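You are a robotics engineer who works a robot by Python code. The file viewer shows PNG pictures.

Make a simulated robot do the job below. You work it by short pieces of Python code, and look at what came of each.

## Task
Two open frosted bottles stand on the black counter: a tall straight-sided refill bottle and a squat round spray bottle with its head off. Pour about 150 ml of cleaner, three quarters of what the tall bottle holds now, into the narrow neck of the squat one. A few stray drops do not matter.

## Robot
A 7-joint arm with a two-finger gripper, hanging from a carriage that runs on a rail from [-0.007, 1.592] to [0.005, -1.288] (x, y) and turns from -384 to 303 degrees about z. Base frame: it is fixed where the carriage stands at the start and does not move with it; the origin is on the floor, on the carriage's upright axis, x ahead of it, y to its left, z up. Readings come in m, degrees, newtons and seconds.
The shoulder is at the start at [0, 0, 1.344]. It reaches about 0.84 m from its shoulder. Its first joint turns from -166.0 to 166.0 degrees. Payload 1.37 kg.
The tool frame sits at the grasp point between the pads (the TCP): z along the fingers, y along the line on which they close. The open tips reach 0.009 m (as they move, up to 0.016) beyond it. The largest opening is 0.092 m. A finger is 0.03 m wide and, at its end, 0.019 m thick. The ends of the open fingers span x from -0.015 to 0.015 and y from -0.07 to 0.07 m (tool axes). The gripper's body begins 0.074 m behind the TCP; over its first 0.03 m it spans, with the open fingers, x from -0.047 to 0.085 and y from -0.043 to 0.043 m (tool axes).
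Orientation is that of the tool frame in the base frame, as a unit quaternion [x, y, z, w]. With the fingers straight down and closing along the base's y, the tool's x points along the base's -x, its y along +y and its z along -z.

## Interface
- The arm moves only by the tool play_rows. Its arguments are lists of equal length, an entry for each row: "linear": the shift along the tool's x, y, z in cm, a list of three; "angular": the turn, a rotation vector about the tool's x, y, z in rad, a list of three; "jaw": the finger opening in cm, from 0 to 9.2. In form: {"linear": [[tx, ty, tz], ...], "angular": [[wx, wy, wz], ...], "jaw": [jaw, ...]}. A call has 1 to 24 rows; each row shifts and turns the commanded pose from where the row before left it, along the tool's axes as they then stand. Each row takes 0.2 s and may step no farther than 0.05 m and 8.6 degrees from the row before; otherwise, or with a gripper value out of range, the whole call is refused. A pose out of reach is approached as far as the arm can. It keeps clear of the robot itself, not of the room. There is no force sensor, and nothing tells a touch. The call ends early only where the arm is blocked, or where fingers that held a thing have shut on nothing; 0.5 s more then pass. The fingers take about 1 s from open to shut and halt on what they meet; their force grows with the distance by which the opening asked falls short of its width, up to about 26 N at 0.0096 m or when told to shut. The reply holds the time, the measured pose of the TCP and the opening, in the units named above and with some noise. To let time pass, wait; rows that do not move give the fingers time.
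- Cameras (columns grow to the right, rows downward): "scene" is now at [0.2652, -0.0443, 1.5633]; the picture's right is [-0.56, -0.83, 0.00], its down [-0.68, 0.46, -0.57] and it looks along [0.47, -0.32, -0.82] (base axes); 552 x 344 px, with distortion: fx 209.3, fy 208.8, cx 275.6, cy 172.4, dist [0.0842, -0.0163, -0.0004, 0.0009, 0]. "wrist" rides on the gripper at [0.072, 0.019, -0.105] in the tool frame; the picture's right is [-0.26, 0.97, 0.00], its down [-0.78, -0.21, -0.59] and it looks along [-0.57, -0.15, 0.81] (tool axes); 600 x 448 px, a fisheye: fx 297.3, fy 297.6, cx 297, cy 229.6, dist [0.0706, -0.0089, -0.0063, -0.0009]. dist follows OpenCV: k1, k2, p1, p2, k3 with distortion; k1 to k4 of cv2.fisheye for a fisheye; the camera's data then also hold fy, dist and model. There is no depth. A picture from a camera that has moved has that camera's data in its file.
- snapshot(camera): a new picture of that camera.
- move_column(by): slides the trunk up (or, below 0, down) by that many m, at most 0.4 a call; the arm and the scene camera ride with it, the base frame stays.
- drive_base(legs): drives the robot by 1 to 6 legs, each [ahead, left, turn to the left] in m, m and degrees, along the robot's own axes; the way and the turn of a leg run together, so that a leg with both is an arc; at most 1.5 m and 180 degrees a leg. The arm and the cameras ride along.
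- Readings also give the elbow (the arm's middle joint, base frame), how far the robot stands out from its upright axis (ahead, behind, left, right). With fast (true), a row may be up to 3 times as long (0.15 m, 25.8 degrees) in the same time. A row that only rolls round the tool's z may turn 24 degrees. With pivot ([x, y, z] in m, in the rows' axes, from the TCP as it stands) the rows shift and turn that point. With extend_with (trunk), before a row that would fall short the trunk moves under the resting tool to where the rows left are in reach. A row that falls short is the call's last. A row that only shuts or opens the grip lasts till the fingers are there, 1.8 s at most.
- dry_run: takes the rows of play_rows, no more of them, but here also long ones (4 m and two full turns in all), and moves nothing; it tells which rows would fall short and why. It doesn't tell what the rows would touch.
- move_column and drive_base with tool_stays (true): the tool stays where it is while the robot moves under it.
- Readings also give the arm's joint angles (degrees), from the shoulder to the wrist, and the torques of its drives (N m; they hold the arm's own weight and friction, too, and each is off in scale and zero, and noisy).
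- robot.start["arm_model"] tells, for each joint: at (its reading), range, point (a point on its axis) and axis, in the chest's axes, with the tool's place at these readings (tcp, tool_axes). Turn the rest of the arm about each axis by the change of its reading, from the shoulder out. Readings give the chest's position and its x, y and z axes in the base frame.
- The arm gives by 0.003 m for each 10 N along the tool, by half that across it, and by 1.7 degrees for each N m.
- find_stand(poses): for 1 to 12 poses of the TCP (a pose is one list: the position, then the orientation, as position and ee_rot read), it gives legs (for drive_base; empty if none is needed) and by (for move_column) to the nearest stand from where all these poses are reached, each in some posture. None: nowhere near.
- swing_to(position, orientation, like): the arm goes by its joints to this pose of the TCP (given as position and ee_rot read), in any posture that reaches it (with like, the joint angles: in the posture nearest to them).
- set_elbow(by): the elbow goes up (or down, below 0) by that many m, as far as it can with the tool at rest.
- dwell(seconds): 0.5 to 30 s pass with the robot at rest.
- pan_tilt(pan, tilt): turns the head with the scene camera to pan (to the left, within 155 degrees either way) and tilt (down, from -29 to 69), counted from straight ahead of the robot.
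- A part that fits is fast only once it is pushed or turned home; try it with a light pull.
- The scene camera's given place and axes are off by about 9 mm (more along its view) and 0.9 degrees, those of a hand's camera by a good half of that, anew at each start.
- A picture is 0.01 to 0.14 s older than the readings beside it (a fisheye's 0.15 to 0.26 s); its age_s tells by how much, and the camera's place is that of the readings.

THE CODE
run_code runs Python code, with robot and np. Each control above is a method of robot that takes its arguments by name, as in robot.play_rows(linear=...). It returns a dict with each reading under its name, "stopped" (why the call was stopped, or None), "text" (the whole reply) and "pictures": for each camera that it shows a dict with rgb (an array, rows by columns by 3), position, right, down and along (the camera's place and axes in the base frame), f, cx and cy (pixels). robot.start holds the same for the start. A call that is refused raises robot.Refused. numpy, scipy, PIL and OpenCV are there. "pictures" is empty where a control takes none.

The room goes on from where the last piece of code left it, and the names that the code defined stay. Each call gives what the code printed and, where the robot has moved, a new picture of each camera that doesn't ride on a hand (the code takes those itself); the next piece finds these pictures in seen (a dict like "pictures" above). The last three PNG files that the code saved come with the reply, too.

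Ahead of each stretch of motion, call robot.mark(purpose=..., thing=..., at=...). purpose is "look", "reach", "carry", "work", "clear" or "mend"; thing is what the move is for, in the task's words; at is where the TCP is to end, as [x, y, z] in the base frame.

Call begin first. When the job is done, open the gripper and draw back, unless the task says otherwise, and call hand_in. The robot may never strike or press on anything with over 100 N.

Request:
begin()

```text
The code runs in /workdir/runs/start0.
time: 0.0
position: [0.2164, -0.2939, 0.9995]
ee_rot: [0.001, 1.0, 0.001, 0.0]
width: 0.0916
joint angles: [44.1, -23.4, 74.7, 63.8, 0.0, -115.2, -44.1]
joint torques: [-0.17, 7.83, 12.71, 6.91, -0.67, 0.02, 0.09]
elbow: [0.0546, -0.0581, 1.1339]
trunk travel left (down, up): [-0.383, 0.277]
robot x, y, heading: [0.0003, -0.0003, 0.2]
stands out: [0.331, 0.128, 0.126, 0.365]
chest position: [0.0005, -0.0005, 1.3443]
chest axes: [[1.0, 0.0, 0.0], [0.0, 1.0, 0.0], [0.0, 0.0, 1.0]]
head pan, tilt: [-34.2, 55.5]
at 0 s; pictures: scene
```

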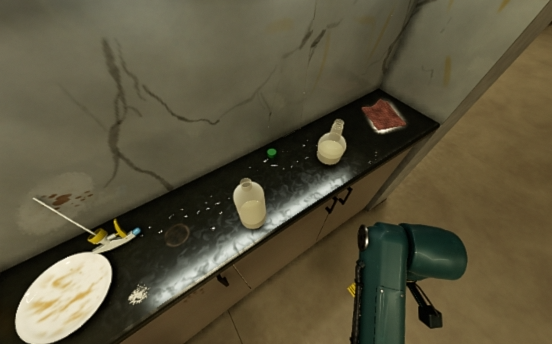

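```python
import pprint
s=robot.start
for k,v in s.items():
    if k!='pictures': pprint.pprint((k,v))
for c,p in s['pictures'].items():
    print(c,{k:v for k,v in p.items() if k!='rgb'})
from PIL import Image
import cv2
def up(rgb,box,sc,fn):
    im=Image.fromarray(rgb).crop(box); im=im.resize((im.width*sc,im.height*sc),Image.BICUBIC); im.save(fn)
p0=s['pictures']['scene']
up(p0['rgb'],(0,0,552,344),3,'a.png')
up(p0['rgb'],(210,100,370,250),7,'b.png')
w=robot.snapshot(camera='wrist')
w0=w['pictures']['wrist']
print({k:v for k,v in w0.items() if k!='rgb'})
up(w0['rgb'],(0,0,600,448),2,'c.png')
```

```text
('stopped', None)
('text',
 'time: 0.0\n'
 'position: [0.2164, -0.2939, 0.9995]\n'
 'ee_rot: [0.001, 1.0, 0.001, 0.0]\n'
 'width: 0.0916\n'
 'joint angles: [44.1, -23.4, 74.7, 63.8, 0.0, -115.2, -44.1]\n'
 'joint torques: [-0.17, 7.83, 12.71, 6.91, -0.67, 0.02, 0.09]\n'
 'elbow: [0.0546, -0.0581, 1.1339]\n'
 'trunk travel left (down, up): [-0.383, 0.277]\n'
 'robot x, y, heading: [0.0003, -0.0003, 0.2]\n'
 'stands out: [0.331, 0.128, 0.126, 0.365]\n'
 'chest position: [0.0005, -0.0005, 1.3443]\n'
 'chest axes: [[1.0, 0.0, 0.0], [0.0, 1.0, 0.0], [0.0, 0.0, 1.0]]\n'
 'head pan, tilt: [-34.2, 55.5]')
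('time', 0.0)
('position', [0.2164, -0.2939, 0.9995])
('ee_rot', [0.001, 1.0, 0.001, 0.0])
('width', 0.0916)
('joint angles', [44.1, -23.4, 74.7, 63.8, 0.0, -115.2, -44.1])
('joint torques', [-0.17, 7.83, 12.71, 6.91, -0.67, 0.02, 0.09])
('elbow', [0.0546, -0.0581, 1.1339])
('trunk travel left (down, up)', [-0.383, 0.277])
('robot x, y, heading', [0.0003, -0.0003, 0.2])
('stands out', [0.331, 0.128, 0.126, 0.365])
('chest position', [0.0005, -0.0005, 1.3443])
('chest axes', [[1.0, 0.0, 0.0], [0.0, 1.0, 0.0], [0.0, 0.0, 1.0]])
('head pan, tilt', [-34.2, 55.5])
('arm_model',
 {'at': [44.09, -23.41, 74.74, 63.83, 0.0, -115.17, -44.09],
  'axis': [[0.0, 0.0, -1.0],
           [-0.6958, -0.7183, 0.0],
           [-0.6958, -0.7183, 0.0],
           [-0.6958, -0.7183, 0.0],
           [0.6501, -0.6297, 0.4253],
           [-0.6958, -0.7182, 0.0],
           [0.0, -0.0001, -1.0]],
  'point': [[0.0, 0.0, 0.0983],
            [0.0, 0.0, 0.0],
            [-0.0445, 0.0431, -0.143],
            [0.0587, -0.0568, -0.213],
            [0.13, -0.1259, -0.2051],
            [0.2167, -0.294, -0.1209],
            [0.2167, -0.294, -0.1909]],
  'range': [[-164.0, 164.0],
            [-66.0, 124.0],
            [-26.0, 95.0],
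            [2.0, 147.0],
            [-164.0, 164.0],
            [-115.0, 115.0],
            [-172.0, 172.0]],
  'slides': [False, False, False, False, False, False, False],
  'tcp': [0.2167, -0.294, -0.3439],
  'tool_axes': [[-1.0, 0.0, 0.0], [0.0, 1.0, -0.0001], [0.0, -0.0001, -1.0]]})
scene {'position': array([ 0.2652, -0.0443,  1.5633]), 'right': array([-0.5622, -0.827 ,  0.    ]), 'down': array([-0.6819,  0.4636, -0.5658]), 'along': array([ 0.4679, -0.3181, -0.8246]), 'f': 209.3, 'cx': 275.6, 'cy': 172.4, 'fy': 208.8, 'dist': array([ 0.0842, -0.0163, -0.0004,  0.0009,  0.    ]), 'model': 'radial', 'age_s': 0.038}
wrist {'position': array([ 0.1462, -0.276 ,  1.1041]), 'right': array([ 0.2619,  0.9651, -0.0018]), 'down': array([ 0.7797, -0.2104,  0.5898]), 'along': array([ 0.5688, -0.1558, -0.8076]), 'f': 297.3, 'cx': 297.0, 'cy': 229.6, 'fy': 297.6, 'dist': array([ 0.0706, -0.0089, -0.0063, -0.0009]), 'model': 'fisheye', 'age_s': 0.17}
{'position': array([ 0.1462, -0.276 ,  1.1041]), 'right': array([ 0.2619,  0.9651, -0.0018]), 'down': array([ 0.7797, -0.2104,  0.5898]), 'along': array([ 0.5688, -0.1558, -0.8076]), 'f': 297.3, 'cx': 297.0, 'cy': 229.6, 'fy': 297.6, 'dist': array([ 0.0706, -0.0089, -0.0063, -0.0009]), 'model': 'fisheye', 'age_s': 0.17}
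at 0 s; pictures: a.png, b.png, c.png
```

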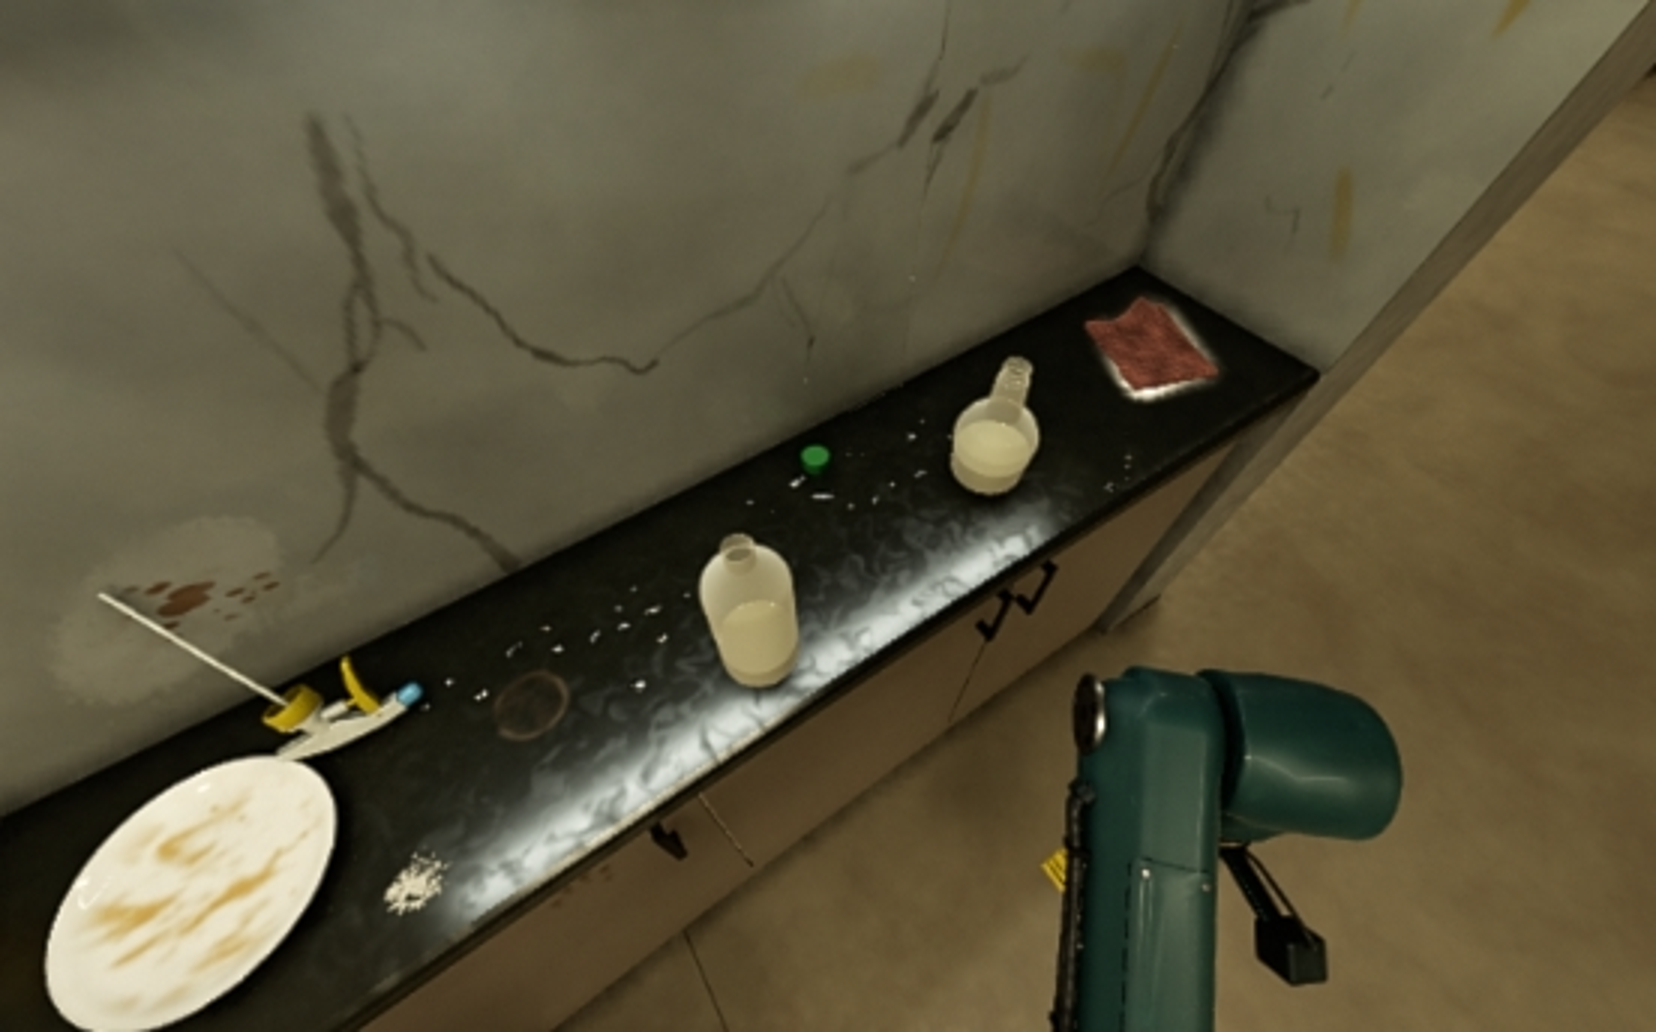

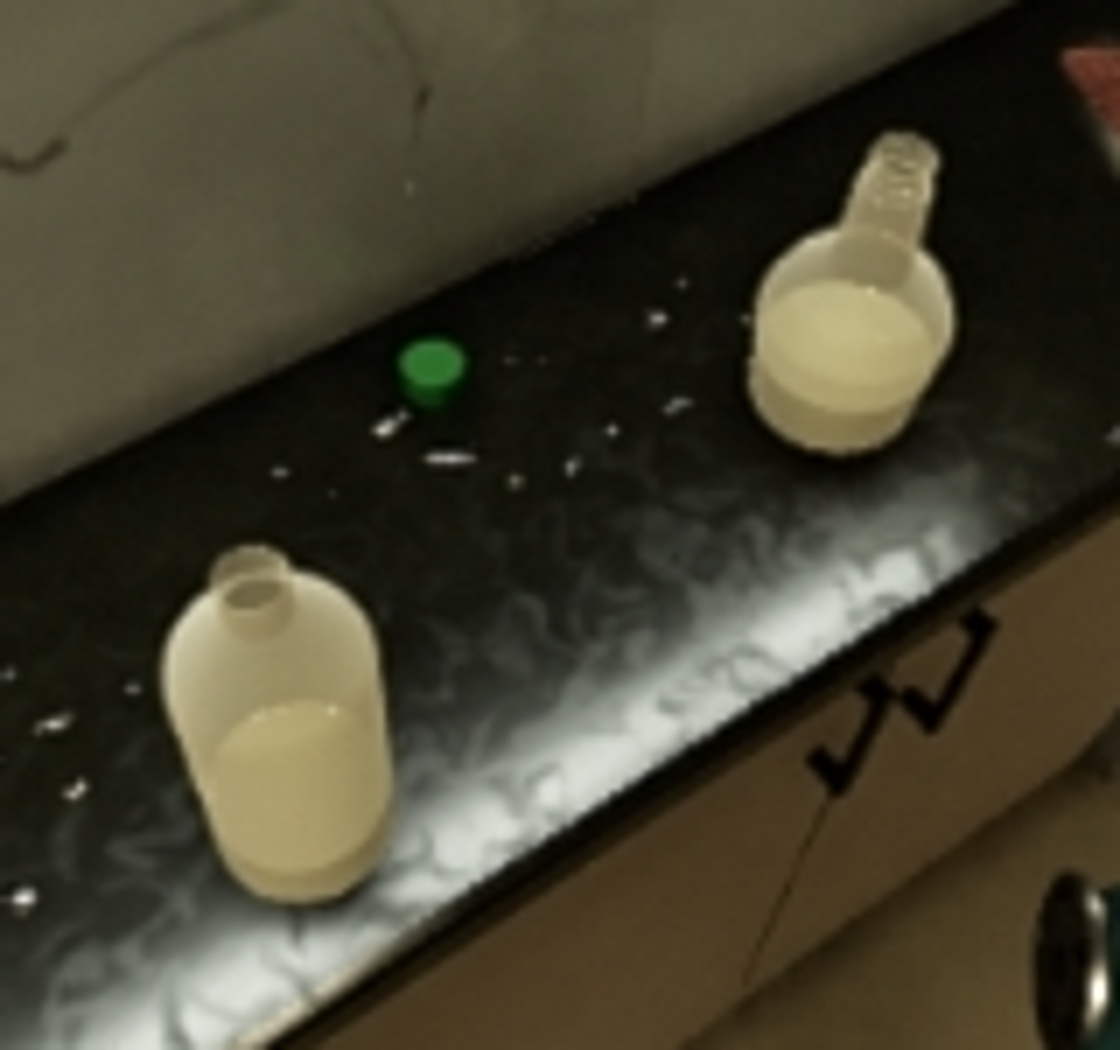

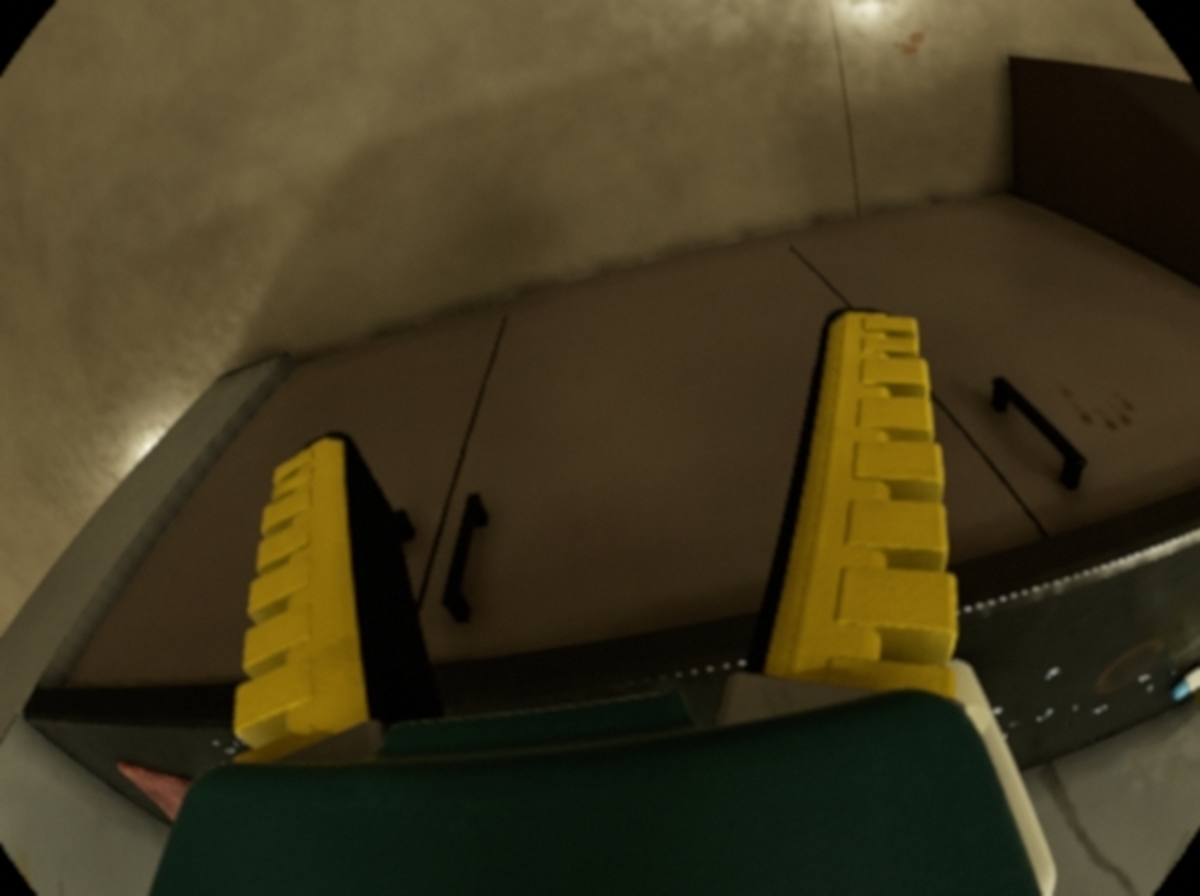

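```python
from scipy.spatial.transform import Rotation as Rot
from scipy.optimize import least_squares
np.set_printoptions(precision=4,suppress=True,linewidth=160)
def K(p): return np.array([[p['f'],0,p['cx']],[0,p['fy'],p['cy']],[0,0,1.]])
def Rc(p): return np.stack([p['right'],p['down'],p['along']],1)
def ray(p,uv):
    uv=np.array(uv,float).reshape(-1,1,2)
    if p['model']=='fisheye':
        xy=(uv.reshape(-1,2)-[p['cx'],p['cy']])/[p['f'],p['fy']]
        td=np.linalg.norm(xy,axis=1); t=td.copy(); k=p['dist']
        for i in range(30):
            t=td/(1+k[0]*t**2+k[1]*t**4+k[2]*t**6+k[3]*t**8)
        d=np.c_[xy/np.maximum(td,1e-9)[:,None]*np.sin(t)[:,None],np.cos(t)]
    else:
        n=cv2.undistortPoints(uv,K(p),np.array(p['dist'])).reshape(-1,2)
        d=np.c_[n,np.ones(len(n))]
    d=d@Rc(p).T; d/=np.linalg.norm(d,axis=1)[:,None]
    return d[0] if len(d)==1 else d
def proj(p,X):
    X=np.array(X,float).reshape(-1,3); c=(X-p['position'])@Rc(p)
    if p['model']=='fisheye':
        r=np.linalg.norm(c[:,:2],axis=1); t=np.arctan2(r,c[:,2]); k=p['dist']
        td=t*(1+k[0]*t**2+k[1]*t**4+k[2]*t**6+k[3]*t**8)
        return c[:,:2]/np.maximum(r,1e-9)[:,None]*td[:,None]*[p['f'],p['fy']]+[p['cx'],p['cy']]
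    return cv2.projectPoints(c.reshape(-1,1,3),np.zeros(3),np.zeros(3),K(p),np.array(p['dist']))[0].reshape(-1,2)
def tri(obs):
    A=np.zeros((3,3));b=np.zeros(3)
    for p,uv in obs:
        d=ray(p,uv);M=np.eye(3)-np.outer(d,d);A+=M;b+=M@p['position']
    X=np.linalg.solve(A,b)
    return X,[np.round(proj(p,X)[0]-uv,1) for p,uv in obs]
def onz(p,uv,z):
    d=ray(p,uv); return p['position']+d*(z-p['position'][2])/d[2]
def a(u,v,sc=3,o=(0,0)): return np.array([(u+.5)/sc-.5+o[0],(v+.5)/sc-.5+o[1]])
for n,u,v in [('ring',(531,705),(1131,667)),('corner',(1320,374),(25,714)),('cloth',(1218,372),(117,764)),('crumb',(640,684),(1052,672)),('blue',(410,692),(1182,690)),('crumb2',(481,694),(1145,679))]:
    print(n,tri([(p0,a(*u)),(w0,a(*v,2))]))
```

```text
ring (array([0.6243, 0.0848, 0.9003]), [array([ 1. , -2.1]), array([ 2.5, -2.6])])
corner (array([ 0.4501, -1.0072,  0.9122]), [array([-0.9,  0.1]), array([-1.1, -0.2])])
cloth (array([ 0.5271, -0.8965,  0.9188]), [array([ 0.3, -0.1]), array([ 0.6, -0. ])])
crumb (array([ 0.5812, -0.0164,  0.8978]), [array([ 0.9, -1.8]), array([ 2.7, -2.7])])
blue (array([0.6957, 0.1763, 0.9179]), [array([ 0.7, -1.3]), array([ 1.4, -1.5])])
crumb2 (array([0.6654, 0.1226, 0.9005]), [array([ 1.1, -2.1]), array([ 2.4, -2.5])])
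at 0 s; pictures: none, as the robot has not moved
```

```python
Z=0.903
for n,u in [('front edge1',(1320,374)),('fe2',(700,778)),('fe3',(350,1022)),('back',(1138,265)),('back2',(500,578)),('back3',(0,820)),('cap',(815,462)),('plate',(335,800))]:
    print(n,onz(p0,a(*u),Z))
b=lambda u,v:a(u,v,7,(210,100))
def avg(cam,n=6):
    ps=[robot.snapshot(camera=cam)['pictures'][cam] for i in range(n)]
    p=dict(ps[-1]); p['rgb']=np.mean([q['rgb'].astype(float) for q in ps],0).round().astype(np.uint8)
    for k in ['position','right','down','along']:
        p[k]=np.mean([q[k] for q in ps],0)
    return p
p0=avg('scene')
up(p0['rgb'],(222,170,282,235),16,'a.png')
up(p0['rgb'],(302,110,362,175),16,'b.png')
print('tall front base',onz(p0,b(310,903),Z),'squat front base',onz(p0,b(820,455),Z))
for z in [1.05,1.07,1.09,1.11,1.13]:
    print(z,onz(p0,b(250,575),z),onz(p0,b(905,153),z))
```

```text
front edge1 [ 0.4509 -1.0238  0.903 ]
fe2 [ 0.4542 -0.0212  0.903 ]
fe3 [0.4529 0.283  0.903 ]
back [ 0.7755 -1.0254  0.903 ]
back2 [0.7857 0.0675 0.903 ]
back3 [0.7851 0.5002 0.903 ]
cap [ 0.7264 -0.3368  0.903 ]
plate [0.6341 0.2639 0.903 ]
tall front base [ 0.4977 -0.1179  0.903 ] squat front base [ 0.5584 -0.4849  0.903 ]
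1.05 [ 0.5786 -0.1517  1.05  ] [ 0.6116 -0.5488  1.05  ]
1.07 [ 0.5664 -0.1475  1.07  ] [ 0.5981 -0.5292  1.07  ]
1.09 [ 0.5542 -0.1434  1.09  ] [ 0.5846 -0.5095  1.09  ]
1.11 [ 0.542  -0.1392  1.11  ] [ 0.5711 -0.4899  1.11  ]
1.13 [ 0.5297 -0.135   1.13  ] [ 0.5576 -0.4702  1.13  ]
at 0 s; pictures: a.png, b.png
```

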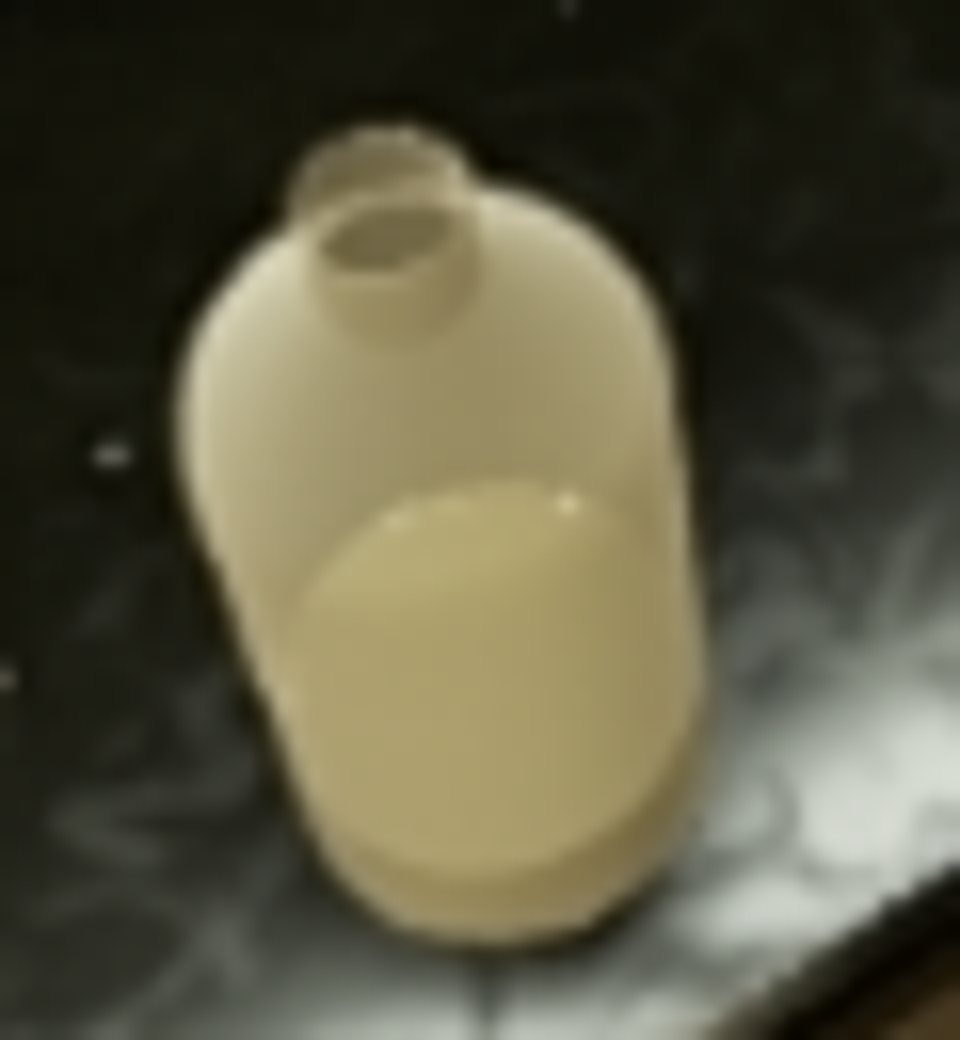

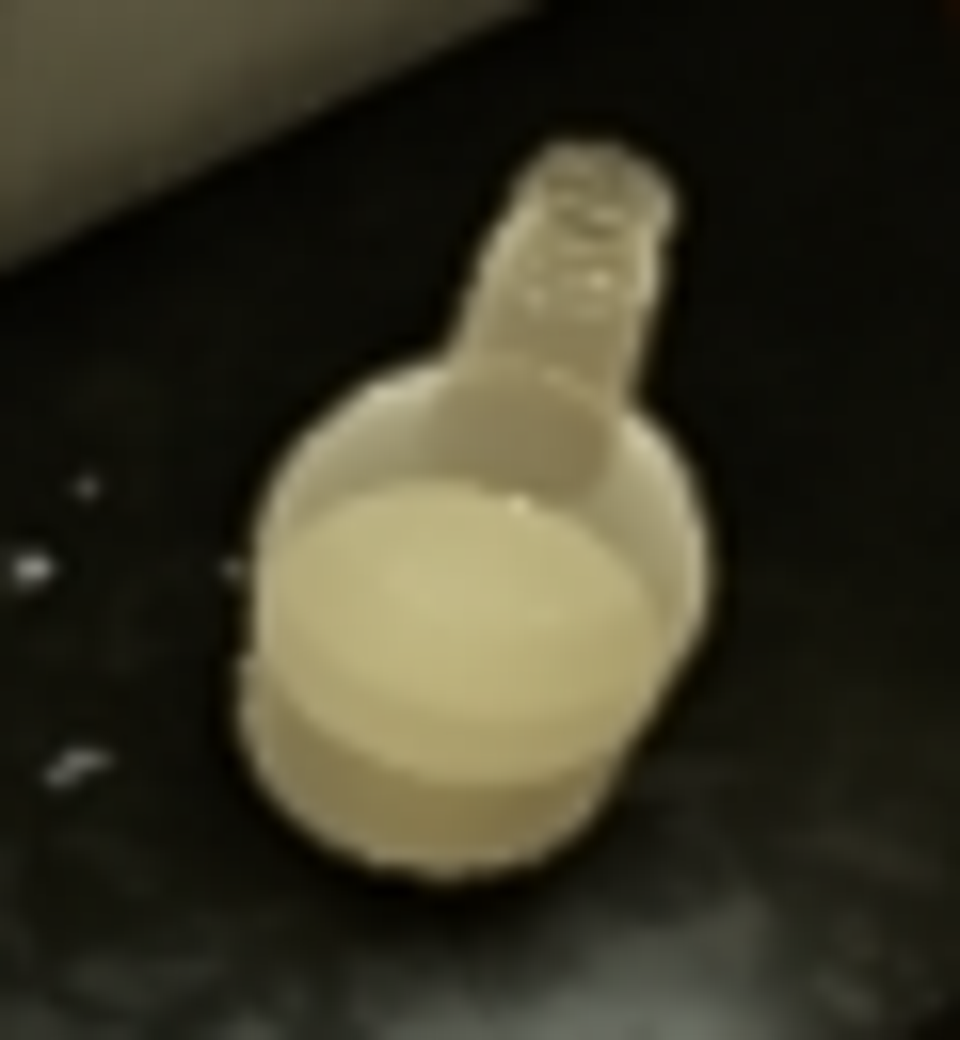

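```python
am=s['arm_model']; AX=np.array(am['axis']);AX/=np.linalg.norm(AX,axis=1)[:,None];PT=np.array(am['point']);AT=np.array(am['at']);RG=np.array(am['range'])
def fk(q,full=False):
    R=np.eye(3);t=np.zeros(3);pts=[]
    for i in range(7):
        pts.append(R@PT[i]+t)
        Ri=Rot.from_rotvec(AX[i]*np.radians(q[i]-AT[i])).as_matrix()
        t=R@(PT[i]-Ri@PT[i])+t; R=R@Ri
    P=R@np.array(am['tcp'])+t; Rt=R@np.array(am['tool_axes']).T
    return (P,Rt,np.array(pts)) if full else (P,Rt)
def ik(P,Rt,chest,q0,head=0):
    Rz=Rot.from_euler('z',head,degrees=True).as_matrix()
    Pl=Rz.T@(np.array(P)-chest);Rl=Rz.T@Rt
    mid=RG.mean(1);half=(RG[:,1]-RG[:,0])/2
    def f(q):
        p,R=fk(q);return np.r_[(p-Pl)*10,Rot.from_matrix(R.T@Rl).as_rotvec(),0.01*((q-mid)/half)**3]
    r=least_squares(f,np.clip(q0,RG[:,0]+.1,RG[:,1]-.1),bounds=(RG[:,0],RG[:,1]),x_scale=50)
    return r.x,np.linalg.norm(r.fun[:6])
def ori(yaw=0,roll=0,pitch=0):
    R0=np.array([[0,0,1],[0,-1,0],[1,0,0.]])
    return Rot.from_euler('z',yaw,degrees=True).as_matrix()@Rot.from_euler('x',roll,degrees=True).as_matrix()@Rot.from_euler('y',pitch,degrees=True).as_matrix()@R0
rng=np.random.default_rng(0)
def sols(P,Rt,chest,n=10,head=0):
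    out=[]
    for i in range(n):
        q,e=ik(P,Rt,np.array(chest),rng.uniform(RG[:,0],RG[:,1])*[.4,1,1,1,1,1,1],head)
        if e<0.01 and not any(np.abs(q-o).max()<15 for o in out): out.append(q)
    return out
for cz in [1.34,1.24,1.16]:
  for nm,P,Rt,cy in [('pre',(0.44,-0.135,1.03),ori(),-0.2),('grasp',(0.545,-0.135,1.03),ori(),-0.2),('up',(0.585,-0.41,1.12),ori(),-0.5),('pour',(0.585,-0.42,1.15),ori(roll=108),-0.5)]:
    print(cz,nm,[list(np.round(q).astype(int).tolist()) for q in sols(P,Rt,(0,cy,cz))])
```

```text
1.34 pre [[-10, -21, 4, 102, -115, -11, -65], [-8, -50, 54, 91, 123, 10, 57]]
1.34 grasp [[-6, -2, 4, 85, -118, -7, -62], [-8, -34, 71, 57, 110, 8, 69]]
1.34 up [[-15, -15, 52, 55, -83, -15, -97], [-6, -27, 78, 50, 151, 12, 28]]
1.34 pour [[-19, 1, 20, 86, -48, -26, -27], [-3, -29, 81, 50, 164, 13, 124]]
1.24 pre [[-2, -66, 78, 88, 164, 10, 16], [-24, -29, 24, 108, -63, -27, -120]]
1.24 grasp [[-14, -27, 58, 63, -74, -15, -107], [-1, -45, 93, 48, 164, 6, 16]]
1.24 up [[-5, -30, 95, 45, 164, 20, 15], [-20, -17, 68, 57, -50, -27, -133]]
1.24 pour [[-20, 1, 38, 87, -33, -40, -46]]
1.16 pre [[-27, -35, 44, 109, -47, -38, -140]]
1.16 grasp [[-19, -27, 66, 71, -45, -27, -138]]
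1.16 up [[-22, -9, 69, 64, -35, -39, -151]]
1.16 pour [[-21, 4, 52, 80, -28, -49, -53]]
at 0 s; pictures: none, as the robot has not moved
```

```python
robot.mark(purpose='reach',thing='tall refill bottle',at=[0.545,-0.135,1.03])
r=robot.drive_base(legs=[[0,-0.30,0]]);print(r['text'])
p1=avg('scene')
r=robot.move_column(by=-0.14);print(r['text'])
p2=avg('scene')
for p in (p0,p1,p2): print(p['position'],p['right'],p['along'])
up(p1['rgb'],(0,0,552,344),3,'a.png');up(p2['rgb'],(0,0,552,344),3,'b.png')
```

```text
time: 1.9
position: [0.217, -0.5949, 0.9995]
ee_rot: [0.001, 1.0, 0.001, 0.0]
width: 0.0916
joint angles: [44.1, -23.3, 74.7, 63.8, 0.1, -115.2, -44.1]
joint torques: [-0.3, 7.89, 12.92, 6.62, -0.61, -0.08, 0.05]
elbow: [0.0598, -0.3567, 1.1327]
trunk travel left (down, up): [-0.383, 0.277]
robot x, y, heading: [0.0017, -0.2986, -0.2]
stands out: [0.331, 0.127, 0.125, 0.366]
chest position: [0.0006, -0.3002, 1.3442]
chest axes: [[1.0, 0.0, 0.0], [0.0, 1.0, -0.001], [0.0, 0.001, 1.0]]
head pan, tilt: [-34.2, 55.5]
time: 4.2
position: [0.2186, -0.594, 0.8602]
ee_rot: [0.001, 1.0, 0.001, 0.0]
width: 0.0916
joint angles: [44.1, -23.1, 74.1, 64.4, 0.0, -115.4, -44.1]
joint torques: [-0.15, 8.3, 12.66, 6.81, -0.74, 0.06, 0.11]
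elbow: [0.0603, -0.3551, 0.9908]
trunk travel left (down, up): [-0.243, 0.417]
robot x, y, heading: [0.0017, -0.2985, -0.2]
stands out: [0.331, 0.127, 0.125, 0.365]
chest position: [0.0002, -0.2986, 1.2057]
chest axes: [[1.0, 0.0, 0.0], [0.0, 1.0, 0.0], [0.0, 0.0, 1.0]]
head pan, tilt: [-34.2, 55.5]
[ 0.2652 -0.0443  1.5633] [-0.5622 -0.827   0.    ] [ 0.4679 -0.3181 -0.8246]
[ 0.266  -0.3441  1.5634] [-0.5624 -0.8268  0.0008] [ 0.4679 -0.3191 -0.8242]
[ 0.266  -0.3433  1.4242] [-0.5622 -0.827   0.    ] [ 0.4679 -0.3181 -0.8246]
at 4 s; pictures: scene, a.png, b.png
```

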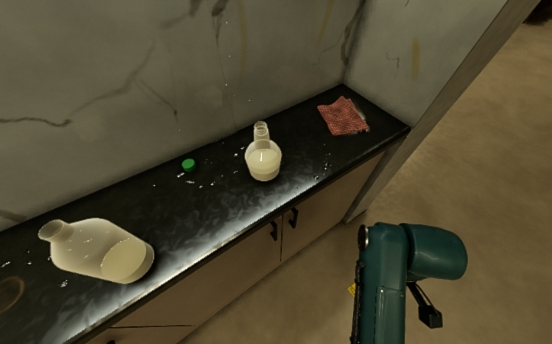

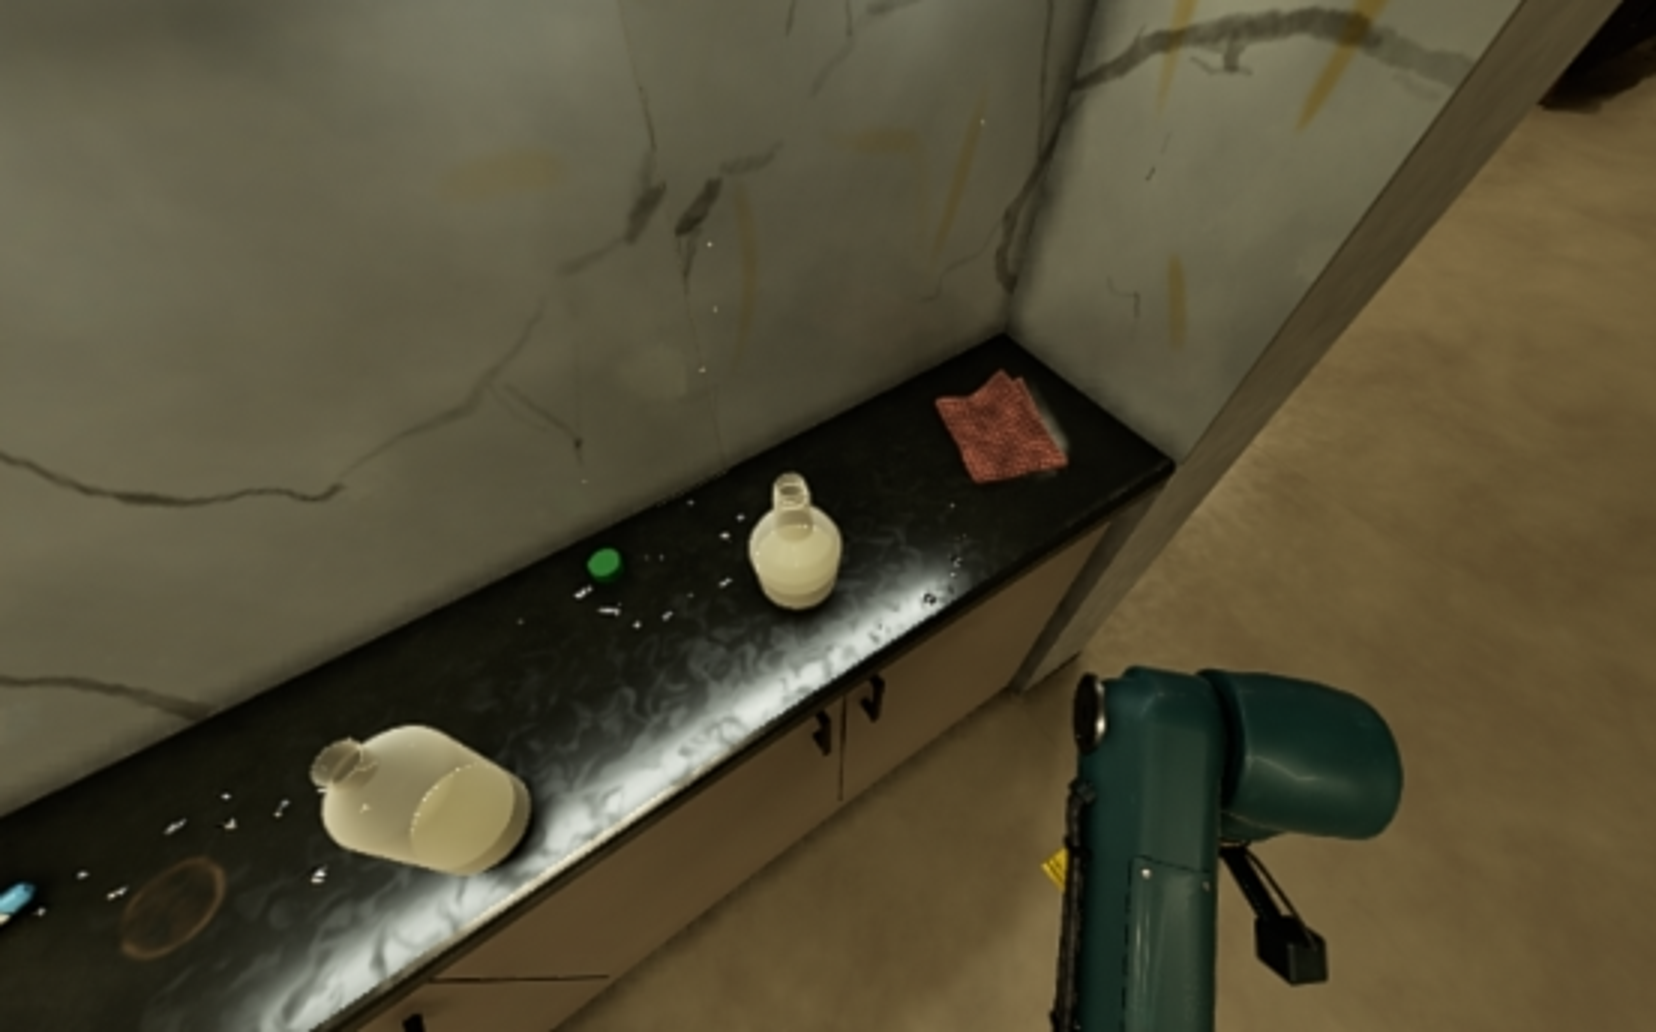

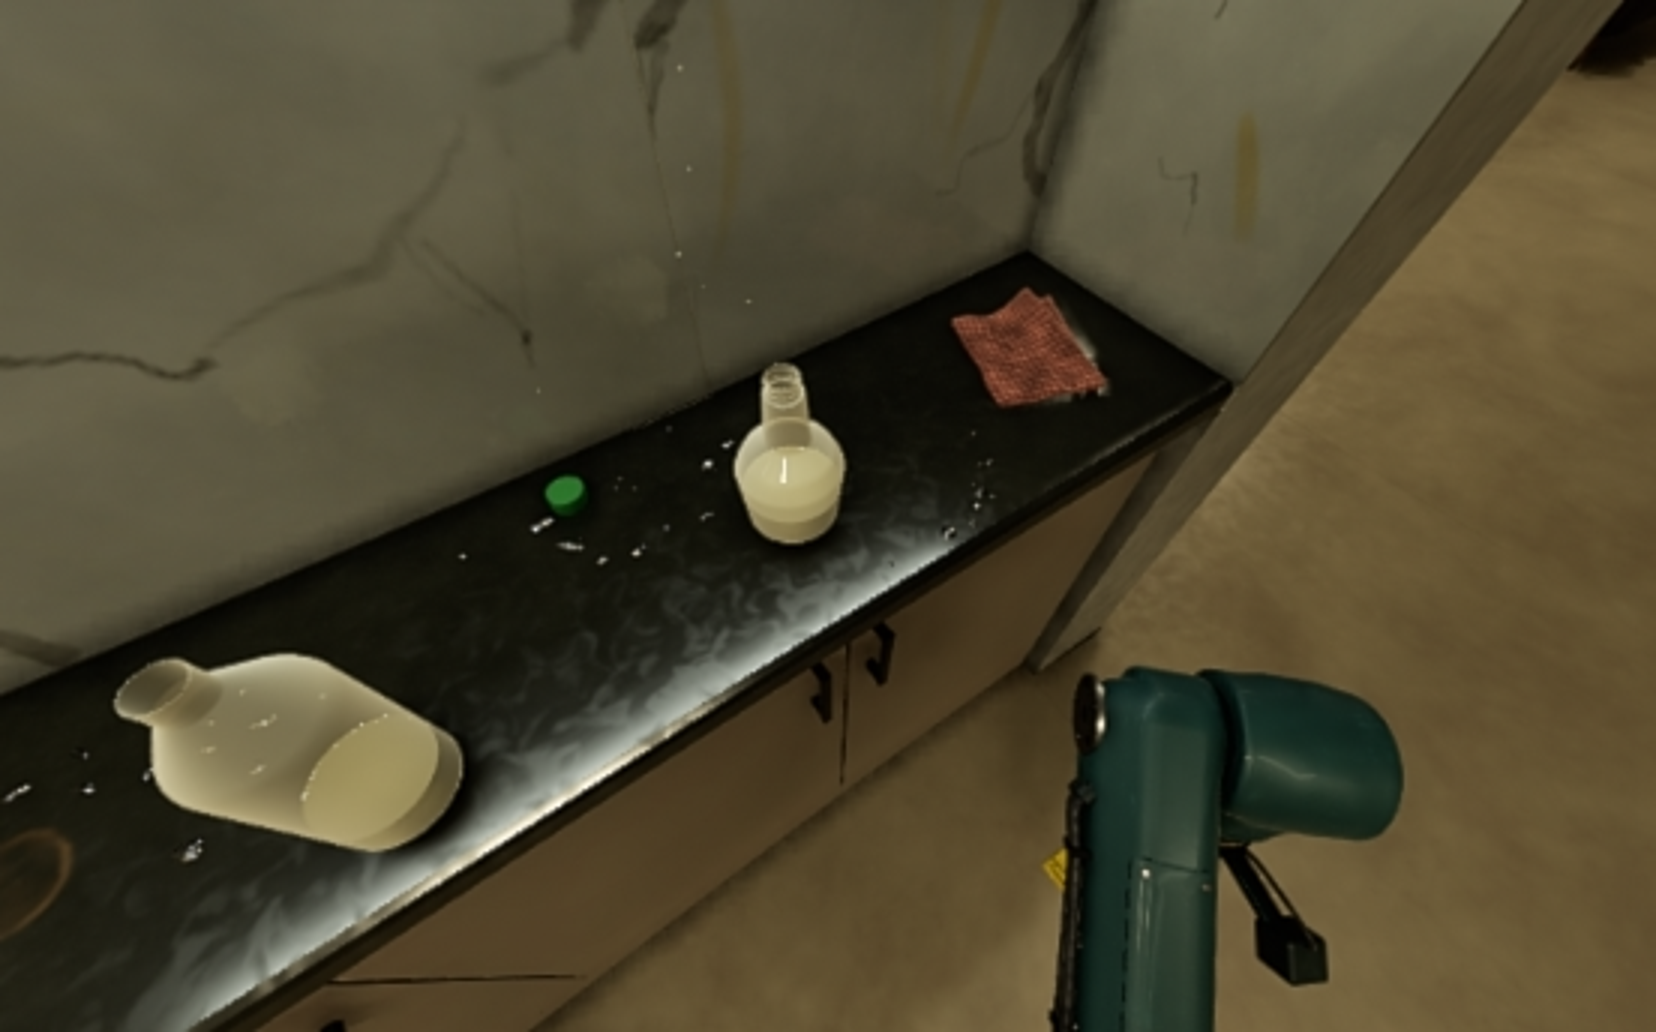

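```python
def cen(p,uv,r=3,sgn=1,green=False):
    g=p['rgb'].astype(float); g=(g[...,1]-g[...,0]) if green else g.mean(2)*sgn
    uv=np.array(uv,float)
    for it in range(3):
        u,v=np.round(uv).astype(int); u=max(u,r)
        P=g[v-r:v+r+1,u-r:u+r+1]; bg=np.percentile(P,30); W=np.clip(P-bg-(0.6 if green else 0.25)*(P.max()-bg),0,None)
        yy,xx=np.mgrid[v-r:v+r+1,u-r:u+r+1]; uv=np.array([(W*xx).sum(),(W*yy).sum()])/W.sum()
    return uv
F={'cap':([(815,457),(603,563),(565,492)],8,1,True),
'c1':([(796,483),(583,593),(541,525)],4,1,0),'c2':([(822,496),(609,610),(570,546)],4,1,0),'c3':([(851,506),(637,624),(602,560)],3,1,0),
'c4':([(875,499),(668,615),(637,552)],3,1,0),'c5':([(920,473),(726,582),(706,516)],3,1,0),'c6':([(911,436),(725,535),(708,464)],3,1,0),
'c7':([(922,421),(740,517),(727,444)],2,1,0),'c8':([(750,502),(520,621),(462,556)],3,1,0),'crumb':([(640,684),(319,875),(192,851)],4,1,0),
'c9':([(546,628),(226,796),(85,755)],3,1,0),'c10':([(559,649),(230,824),(89,789)],3,1,0),'c11':([(514,650),(175,826),(18,793)],4,1,0),
'w1':([(805,380),(584,481),(538,390)],2,1,0),'w2':([(810,342),(578,443),(526,339)],2,-1,0),'w3':([(912,279),(702,369),(679,254)],2,1,0),
'crumb2':([(481,694),(117,892),None],3,1,0),'c12':([(449,682),(82,875),None],3,1,0)}
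OB={}
for n,(uvs,r_,sg,gr) in F.items():
    OB[n]=[(p,cen(p,a(*u),r_,sg,gr)) for p,u in zip((p0,p1,p2),uvs) if u]
OB['cl1']=[(p,a(*u)) for p,u in zip((p0,p1,p2),[(1086,324),(936,401),(952,320)])]
OB['bc']=[(p,a(*u)) for p,u in zip((p0,p1,p2),[(1137,264),(1004,333),(1028,250)])]
def corr(p,c):
    q=dict(p);R=Rc(p);u,_,vt=np.linalg.svd(R);R=u@vt
    q['position']=p['position']+R@c[3:6];R=R@Rot.from_rotvec(c[:3]).as_matrix()
    q['right'],q['down'],q['along']=R.T;return q
def resid(obs):
    X,_=tri(obs);return X,np.concatenate([proj(p,X)[0]-uv for p,uv in obs])
def f(c):
    c=np.r_[c,0,0,0]
    return np.concatenate([resid([(corr(p,c),uv) for p,uv in o])[1] for o in OB.values()])
r_=least_squares(f,np.zeros(3),loss='soft_l1',f_scale=.3,x_scale=.01);cs=np.r_[r_.x,0,0,0];print(np.degrees(r_.x),np.std(f(np.zeros(3))),np.std(r_.fun))
for n,o in OB.items(): print(n,*resid([(corr(p,cs),uv) for p,uv in o]))
def rect(p,C,w=0.07,z0=0.86,z1=1.15,res=0.0003,gain=1):
    d=np.r_[np.array(C[:2])-p['position'][:2],0];d/=np.linalg.norm(d);rt=np.array([d[1],-d[0],0])
    us=np.arange(-w,w,res);zs=np.arange(z1,z0,-res);U,Zs=np.meshgrid(us,zs)
    X=np.r_[C[:2],0]+U[...,None]*rt+Zs[...,None]*[0,0,1.]
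    uv=proj(p,X.reshape(-1,3)).reshape(*U.shape,2).astype(np.float32)
    return cv2.remap(p['rgb'],uv[...,0],uv[...,1],cv2.INTER_CUBIC)
S=[corr(p,cs) for p in (p0,p1,p2)]
T=tri([(S[0],a(383,203,16,(222,170))),(S[1],a(336,761)),(S[2],a(153,688))]);print('tall mouth',T)
Q=tri([(S[0],a(598,192,16,(302,110))),(S[1],a(790,488)),(S[2],a(781,376))]);print('squat mouth',Q)
Image.fromarray(np.hstack([rect(p,T[0],z0=.82) for p in S])).save('a.png')
Image.fromarray(np.hstack([rect(p,Q[0],z0=.82) for p in S])).save('b.png')
```

```text
[ 0.7422 -0.4891 -0.1442] 0.34225183846227614 0.12577431329208916
cap [ 0.7426 -0.338   0.9157] [-0.0414 -0.0708  0.0635  0.0909 -0.0158 -0.0151]
c1 [ 0.7364 -0.3018  0.8909] [-0.0226 -0.0999  0.3404 -0.1651 -0.3775  0.3094]
c2 [ 0.6952 -0.3185  0.8919] [ 0.029   0.0732 -0.046  -0.0362  0.0143 -0.0541]
c3 [ 0.6556 -0.3373  0.9005] [ 0.0214  0.0314  0.0193 -0.0747 -0.0529  0.0439]
c4 [ 0.6468 -0.3696  0.8995] [-0.0271 -0.0087 -0.1854  0.2001  0.2593 -0.215 ]
c5 [ 0.6475 -0.4458  0.901 ] [ 0.0063  0.1134 -0.2289  0.1251  0.2591 -0.2898]
c6 [ 0.7076 -0.4787  0.9009] [-0.0201 -0.037  -0.013   0.0525  0.0426 -0.0126]
c7 [ 0.7226 -0.5097  0.8995] [ 0.0431  0.1635  0.04   -0.0881 -0.111  -0.1092]
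c8 [ 0.7344 -0.2305  0.9002] [ 0.0878  0.1712 -0.0899 -0.19   -0.023  -0.0051]
crumb [ 0.5864 -0.0109  0.8999] [ 0.0064  0.1173  0.1803 -0.0433 -0.2269 -0.1403]
c9 [0.7106 0.0495 0.8962] [ 0.0263 -0.0052 -0.0493 -0.1135  0.0105  0.1505]
c10 [0.679  0.0476 0.8967] [-0.0537 -0.0791  0.1206  0.0736 -0.0715  0.0225]
c11 [0.7092 0.0912 0.892 ] [-0.0761 -0.2381  0.0828  0.02   -0.0063  0.3328]
w1 [ 0.8005 -0.363   0.9949] [-0.028   0.0462  0.1081  0.06   -0.1005 -0.1417]
w2 [ 0.8033 -0.3751  1.0489] [-0.0337 -0.0426  0.0082  0.1051  0.0437 -0.0709]
w3 [ 0.8043 -0.531   1.0764] [ 0.0176  0.0164  0.1381 -0.0694 -0.1919  0.0586]
crumb2 [0.6733 0.1306 0.8962] [-0.0066 -0.0117  0.0084  0.0142]
c12 [0.7087 0.1555 0.8937] [ 0.0078  0.0134 -0.01   -0.0162]
cl1 [ 0.7339 -0.8424  0.913 ] [-0.1044 -0.2282 -0.0277  0.228   0.1702  0.0157]
bc [ 0.7994 -1.0353  0.9042] [-0.0018  0.3109 -0.0817 -0.1541  0.0735 -0.2044]
tall mouth (array([ 0.5478, -0.138 ,  1.1143]), [array([-0.2, -0.2]), array([0.2, 0.5]), array([-0.1, -0.3])])
squat mouth (array([ 0.6021, -0.5215,  1.0821]), [array([0.2, 0.3]), array([-0.2, -0.5]), array([-0. ,  0.2])])
at 4 s; pictures: a.png, b.png
```

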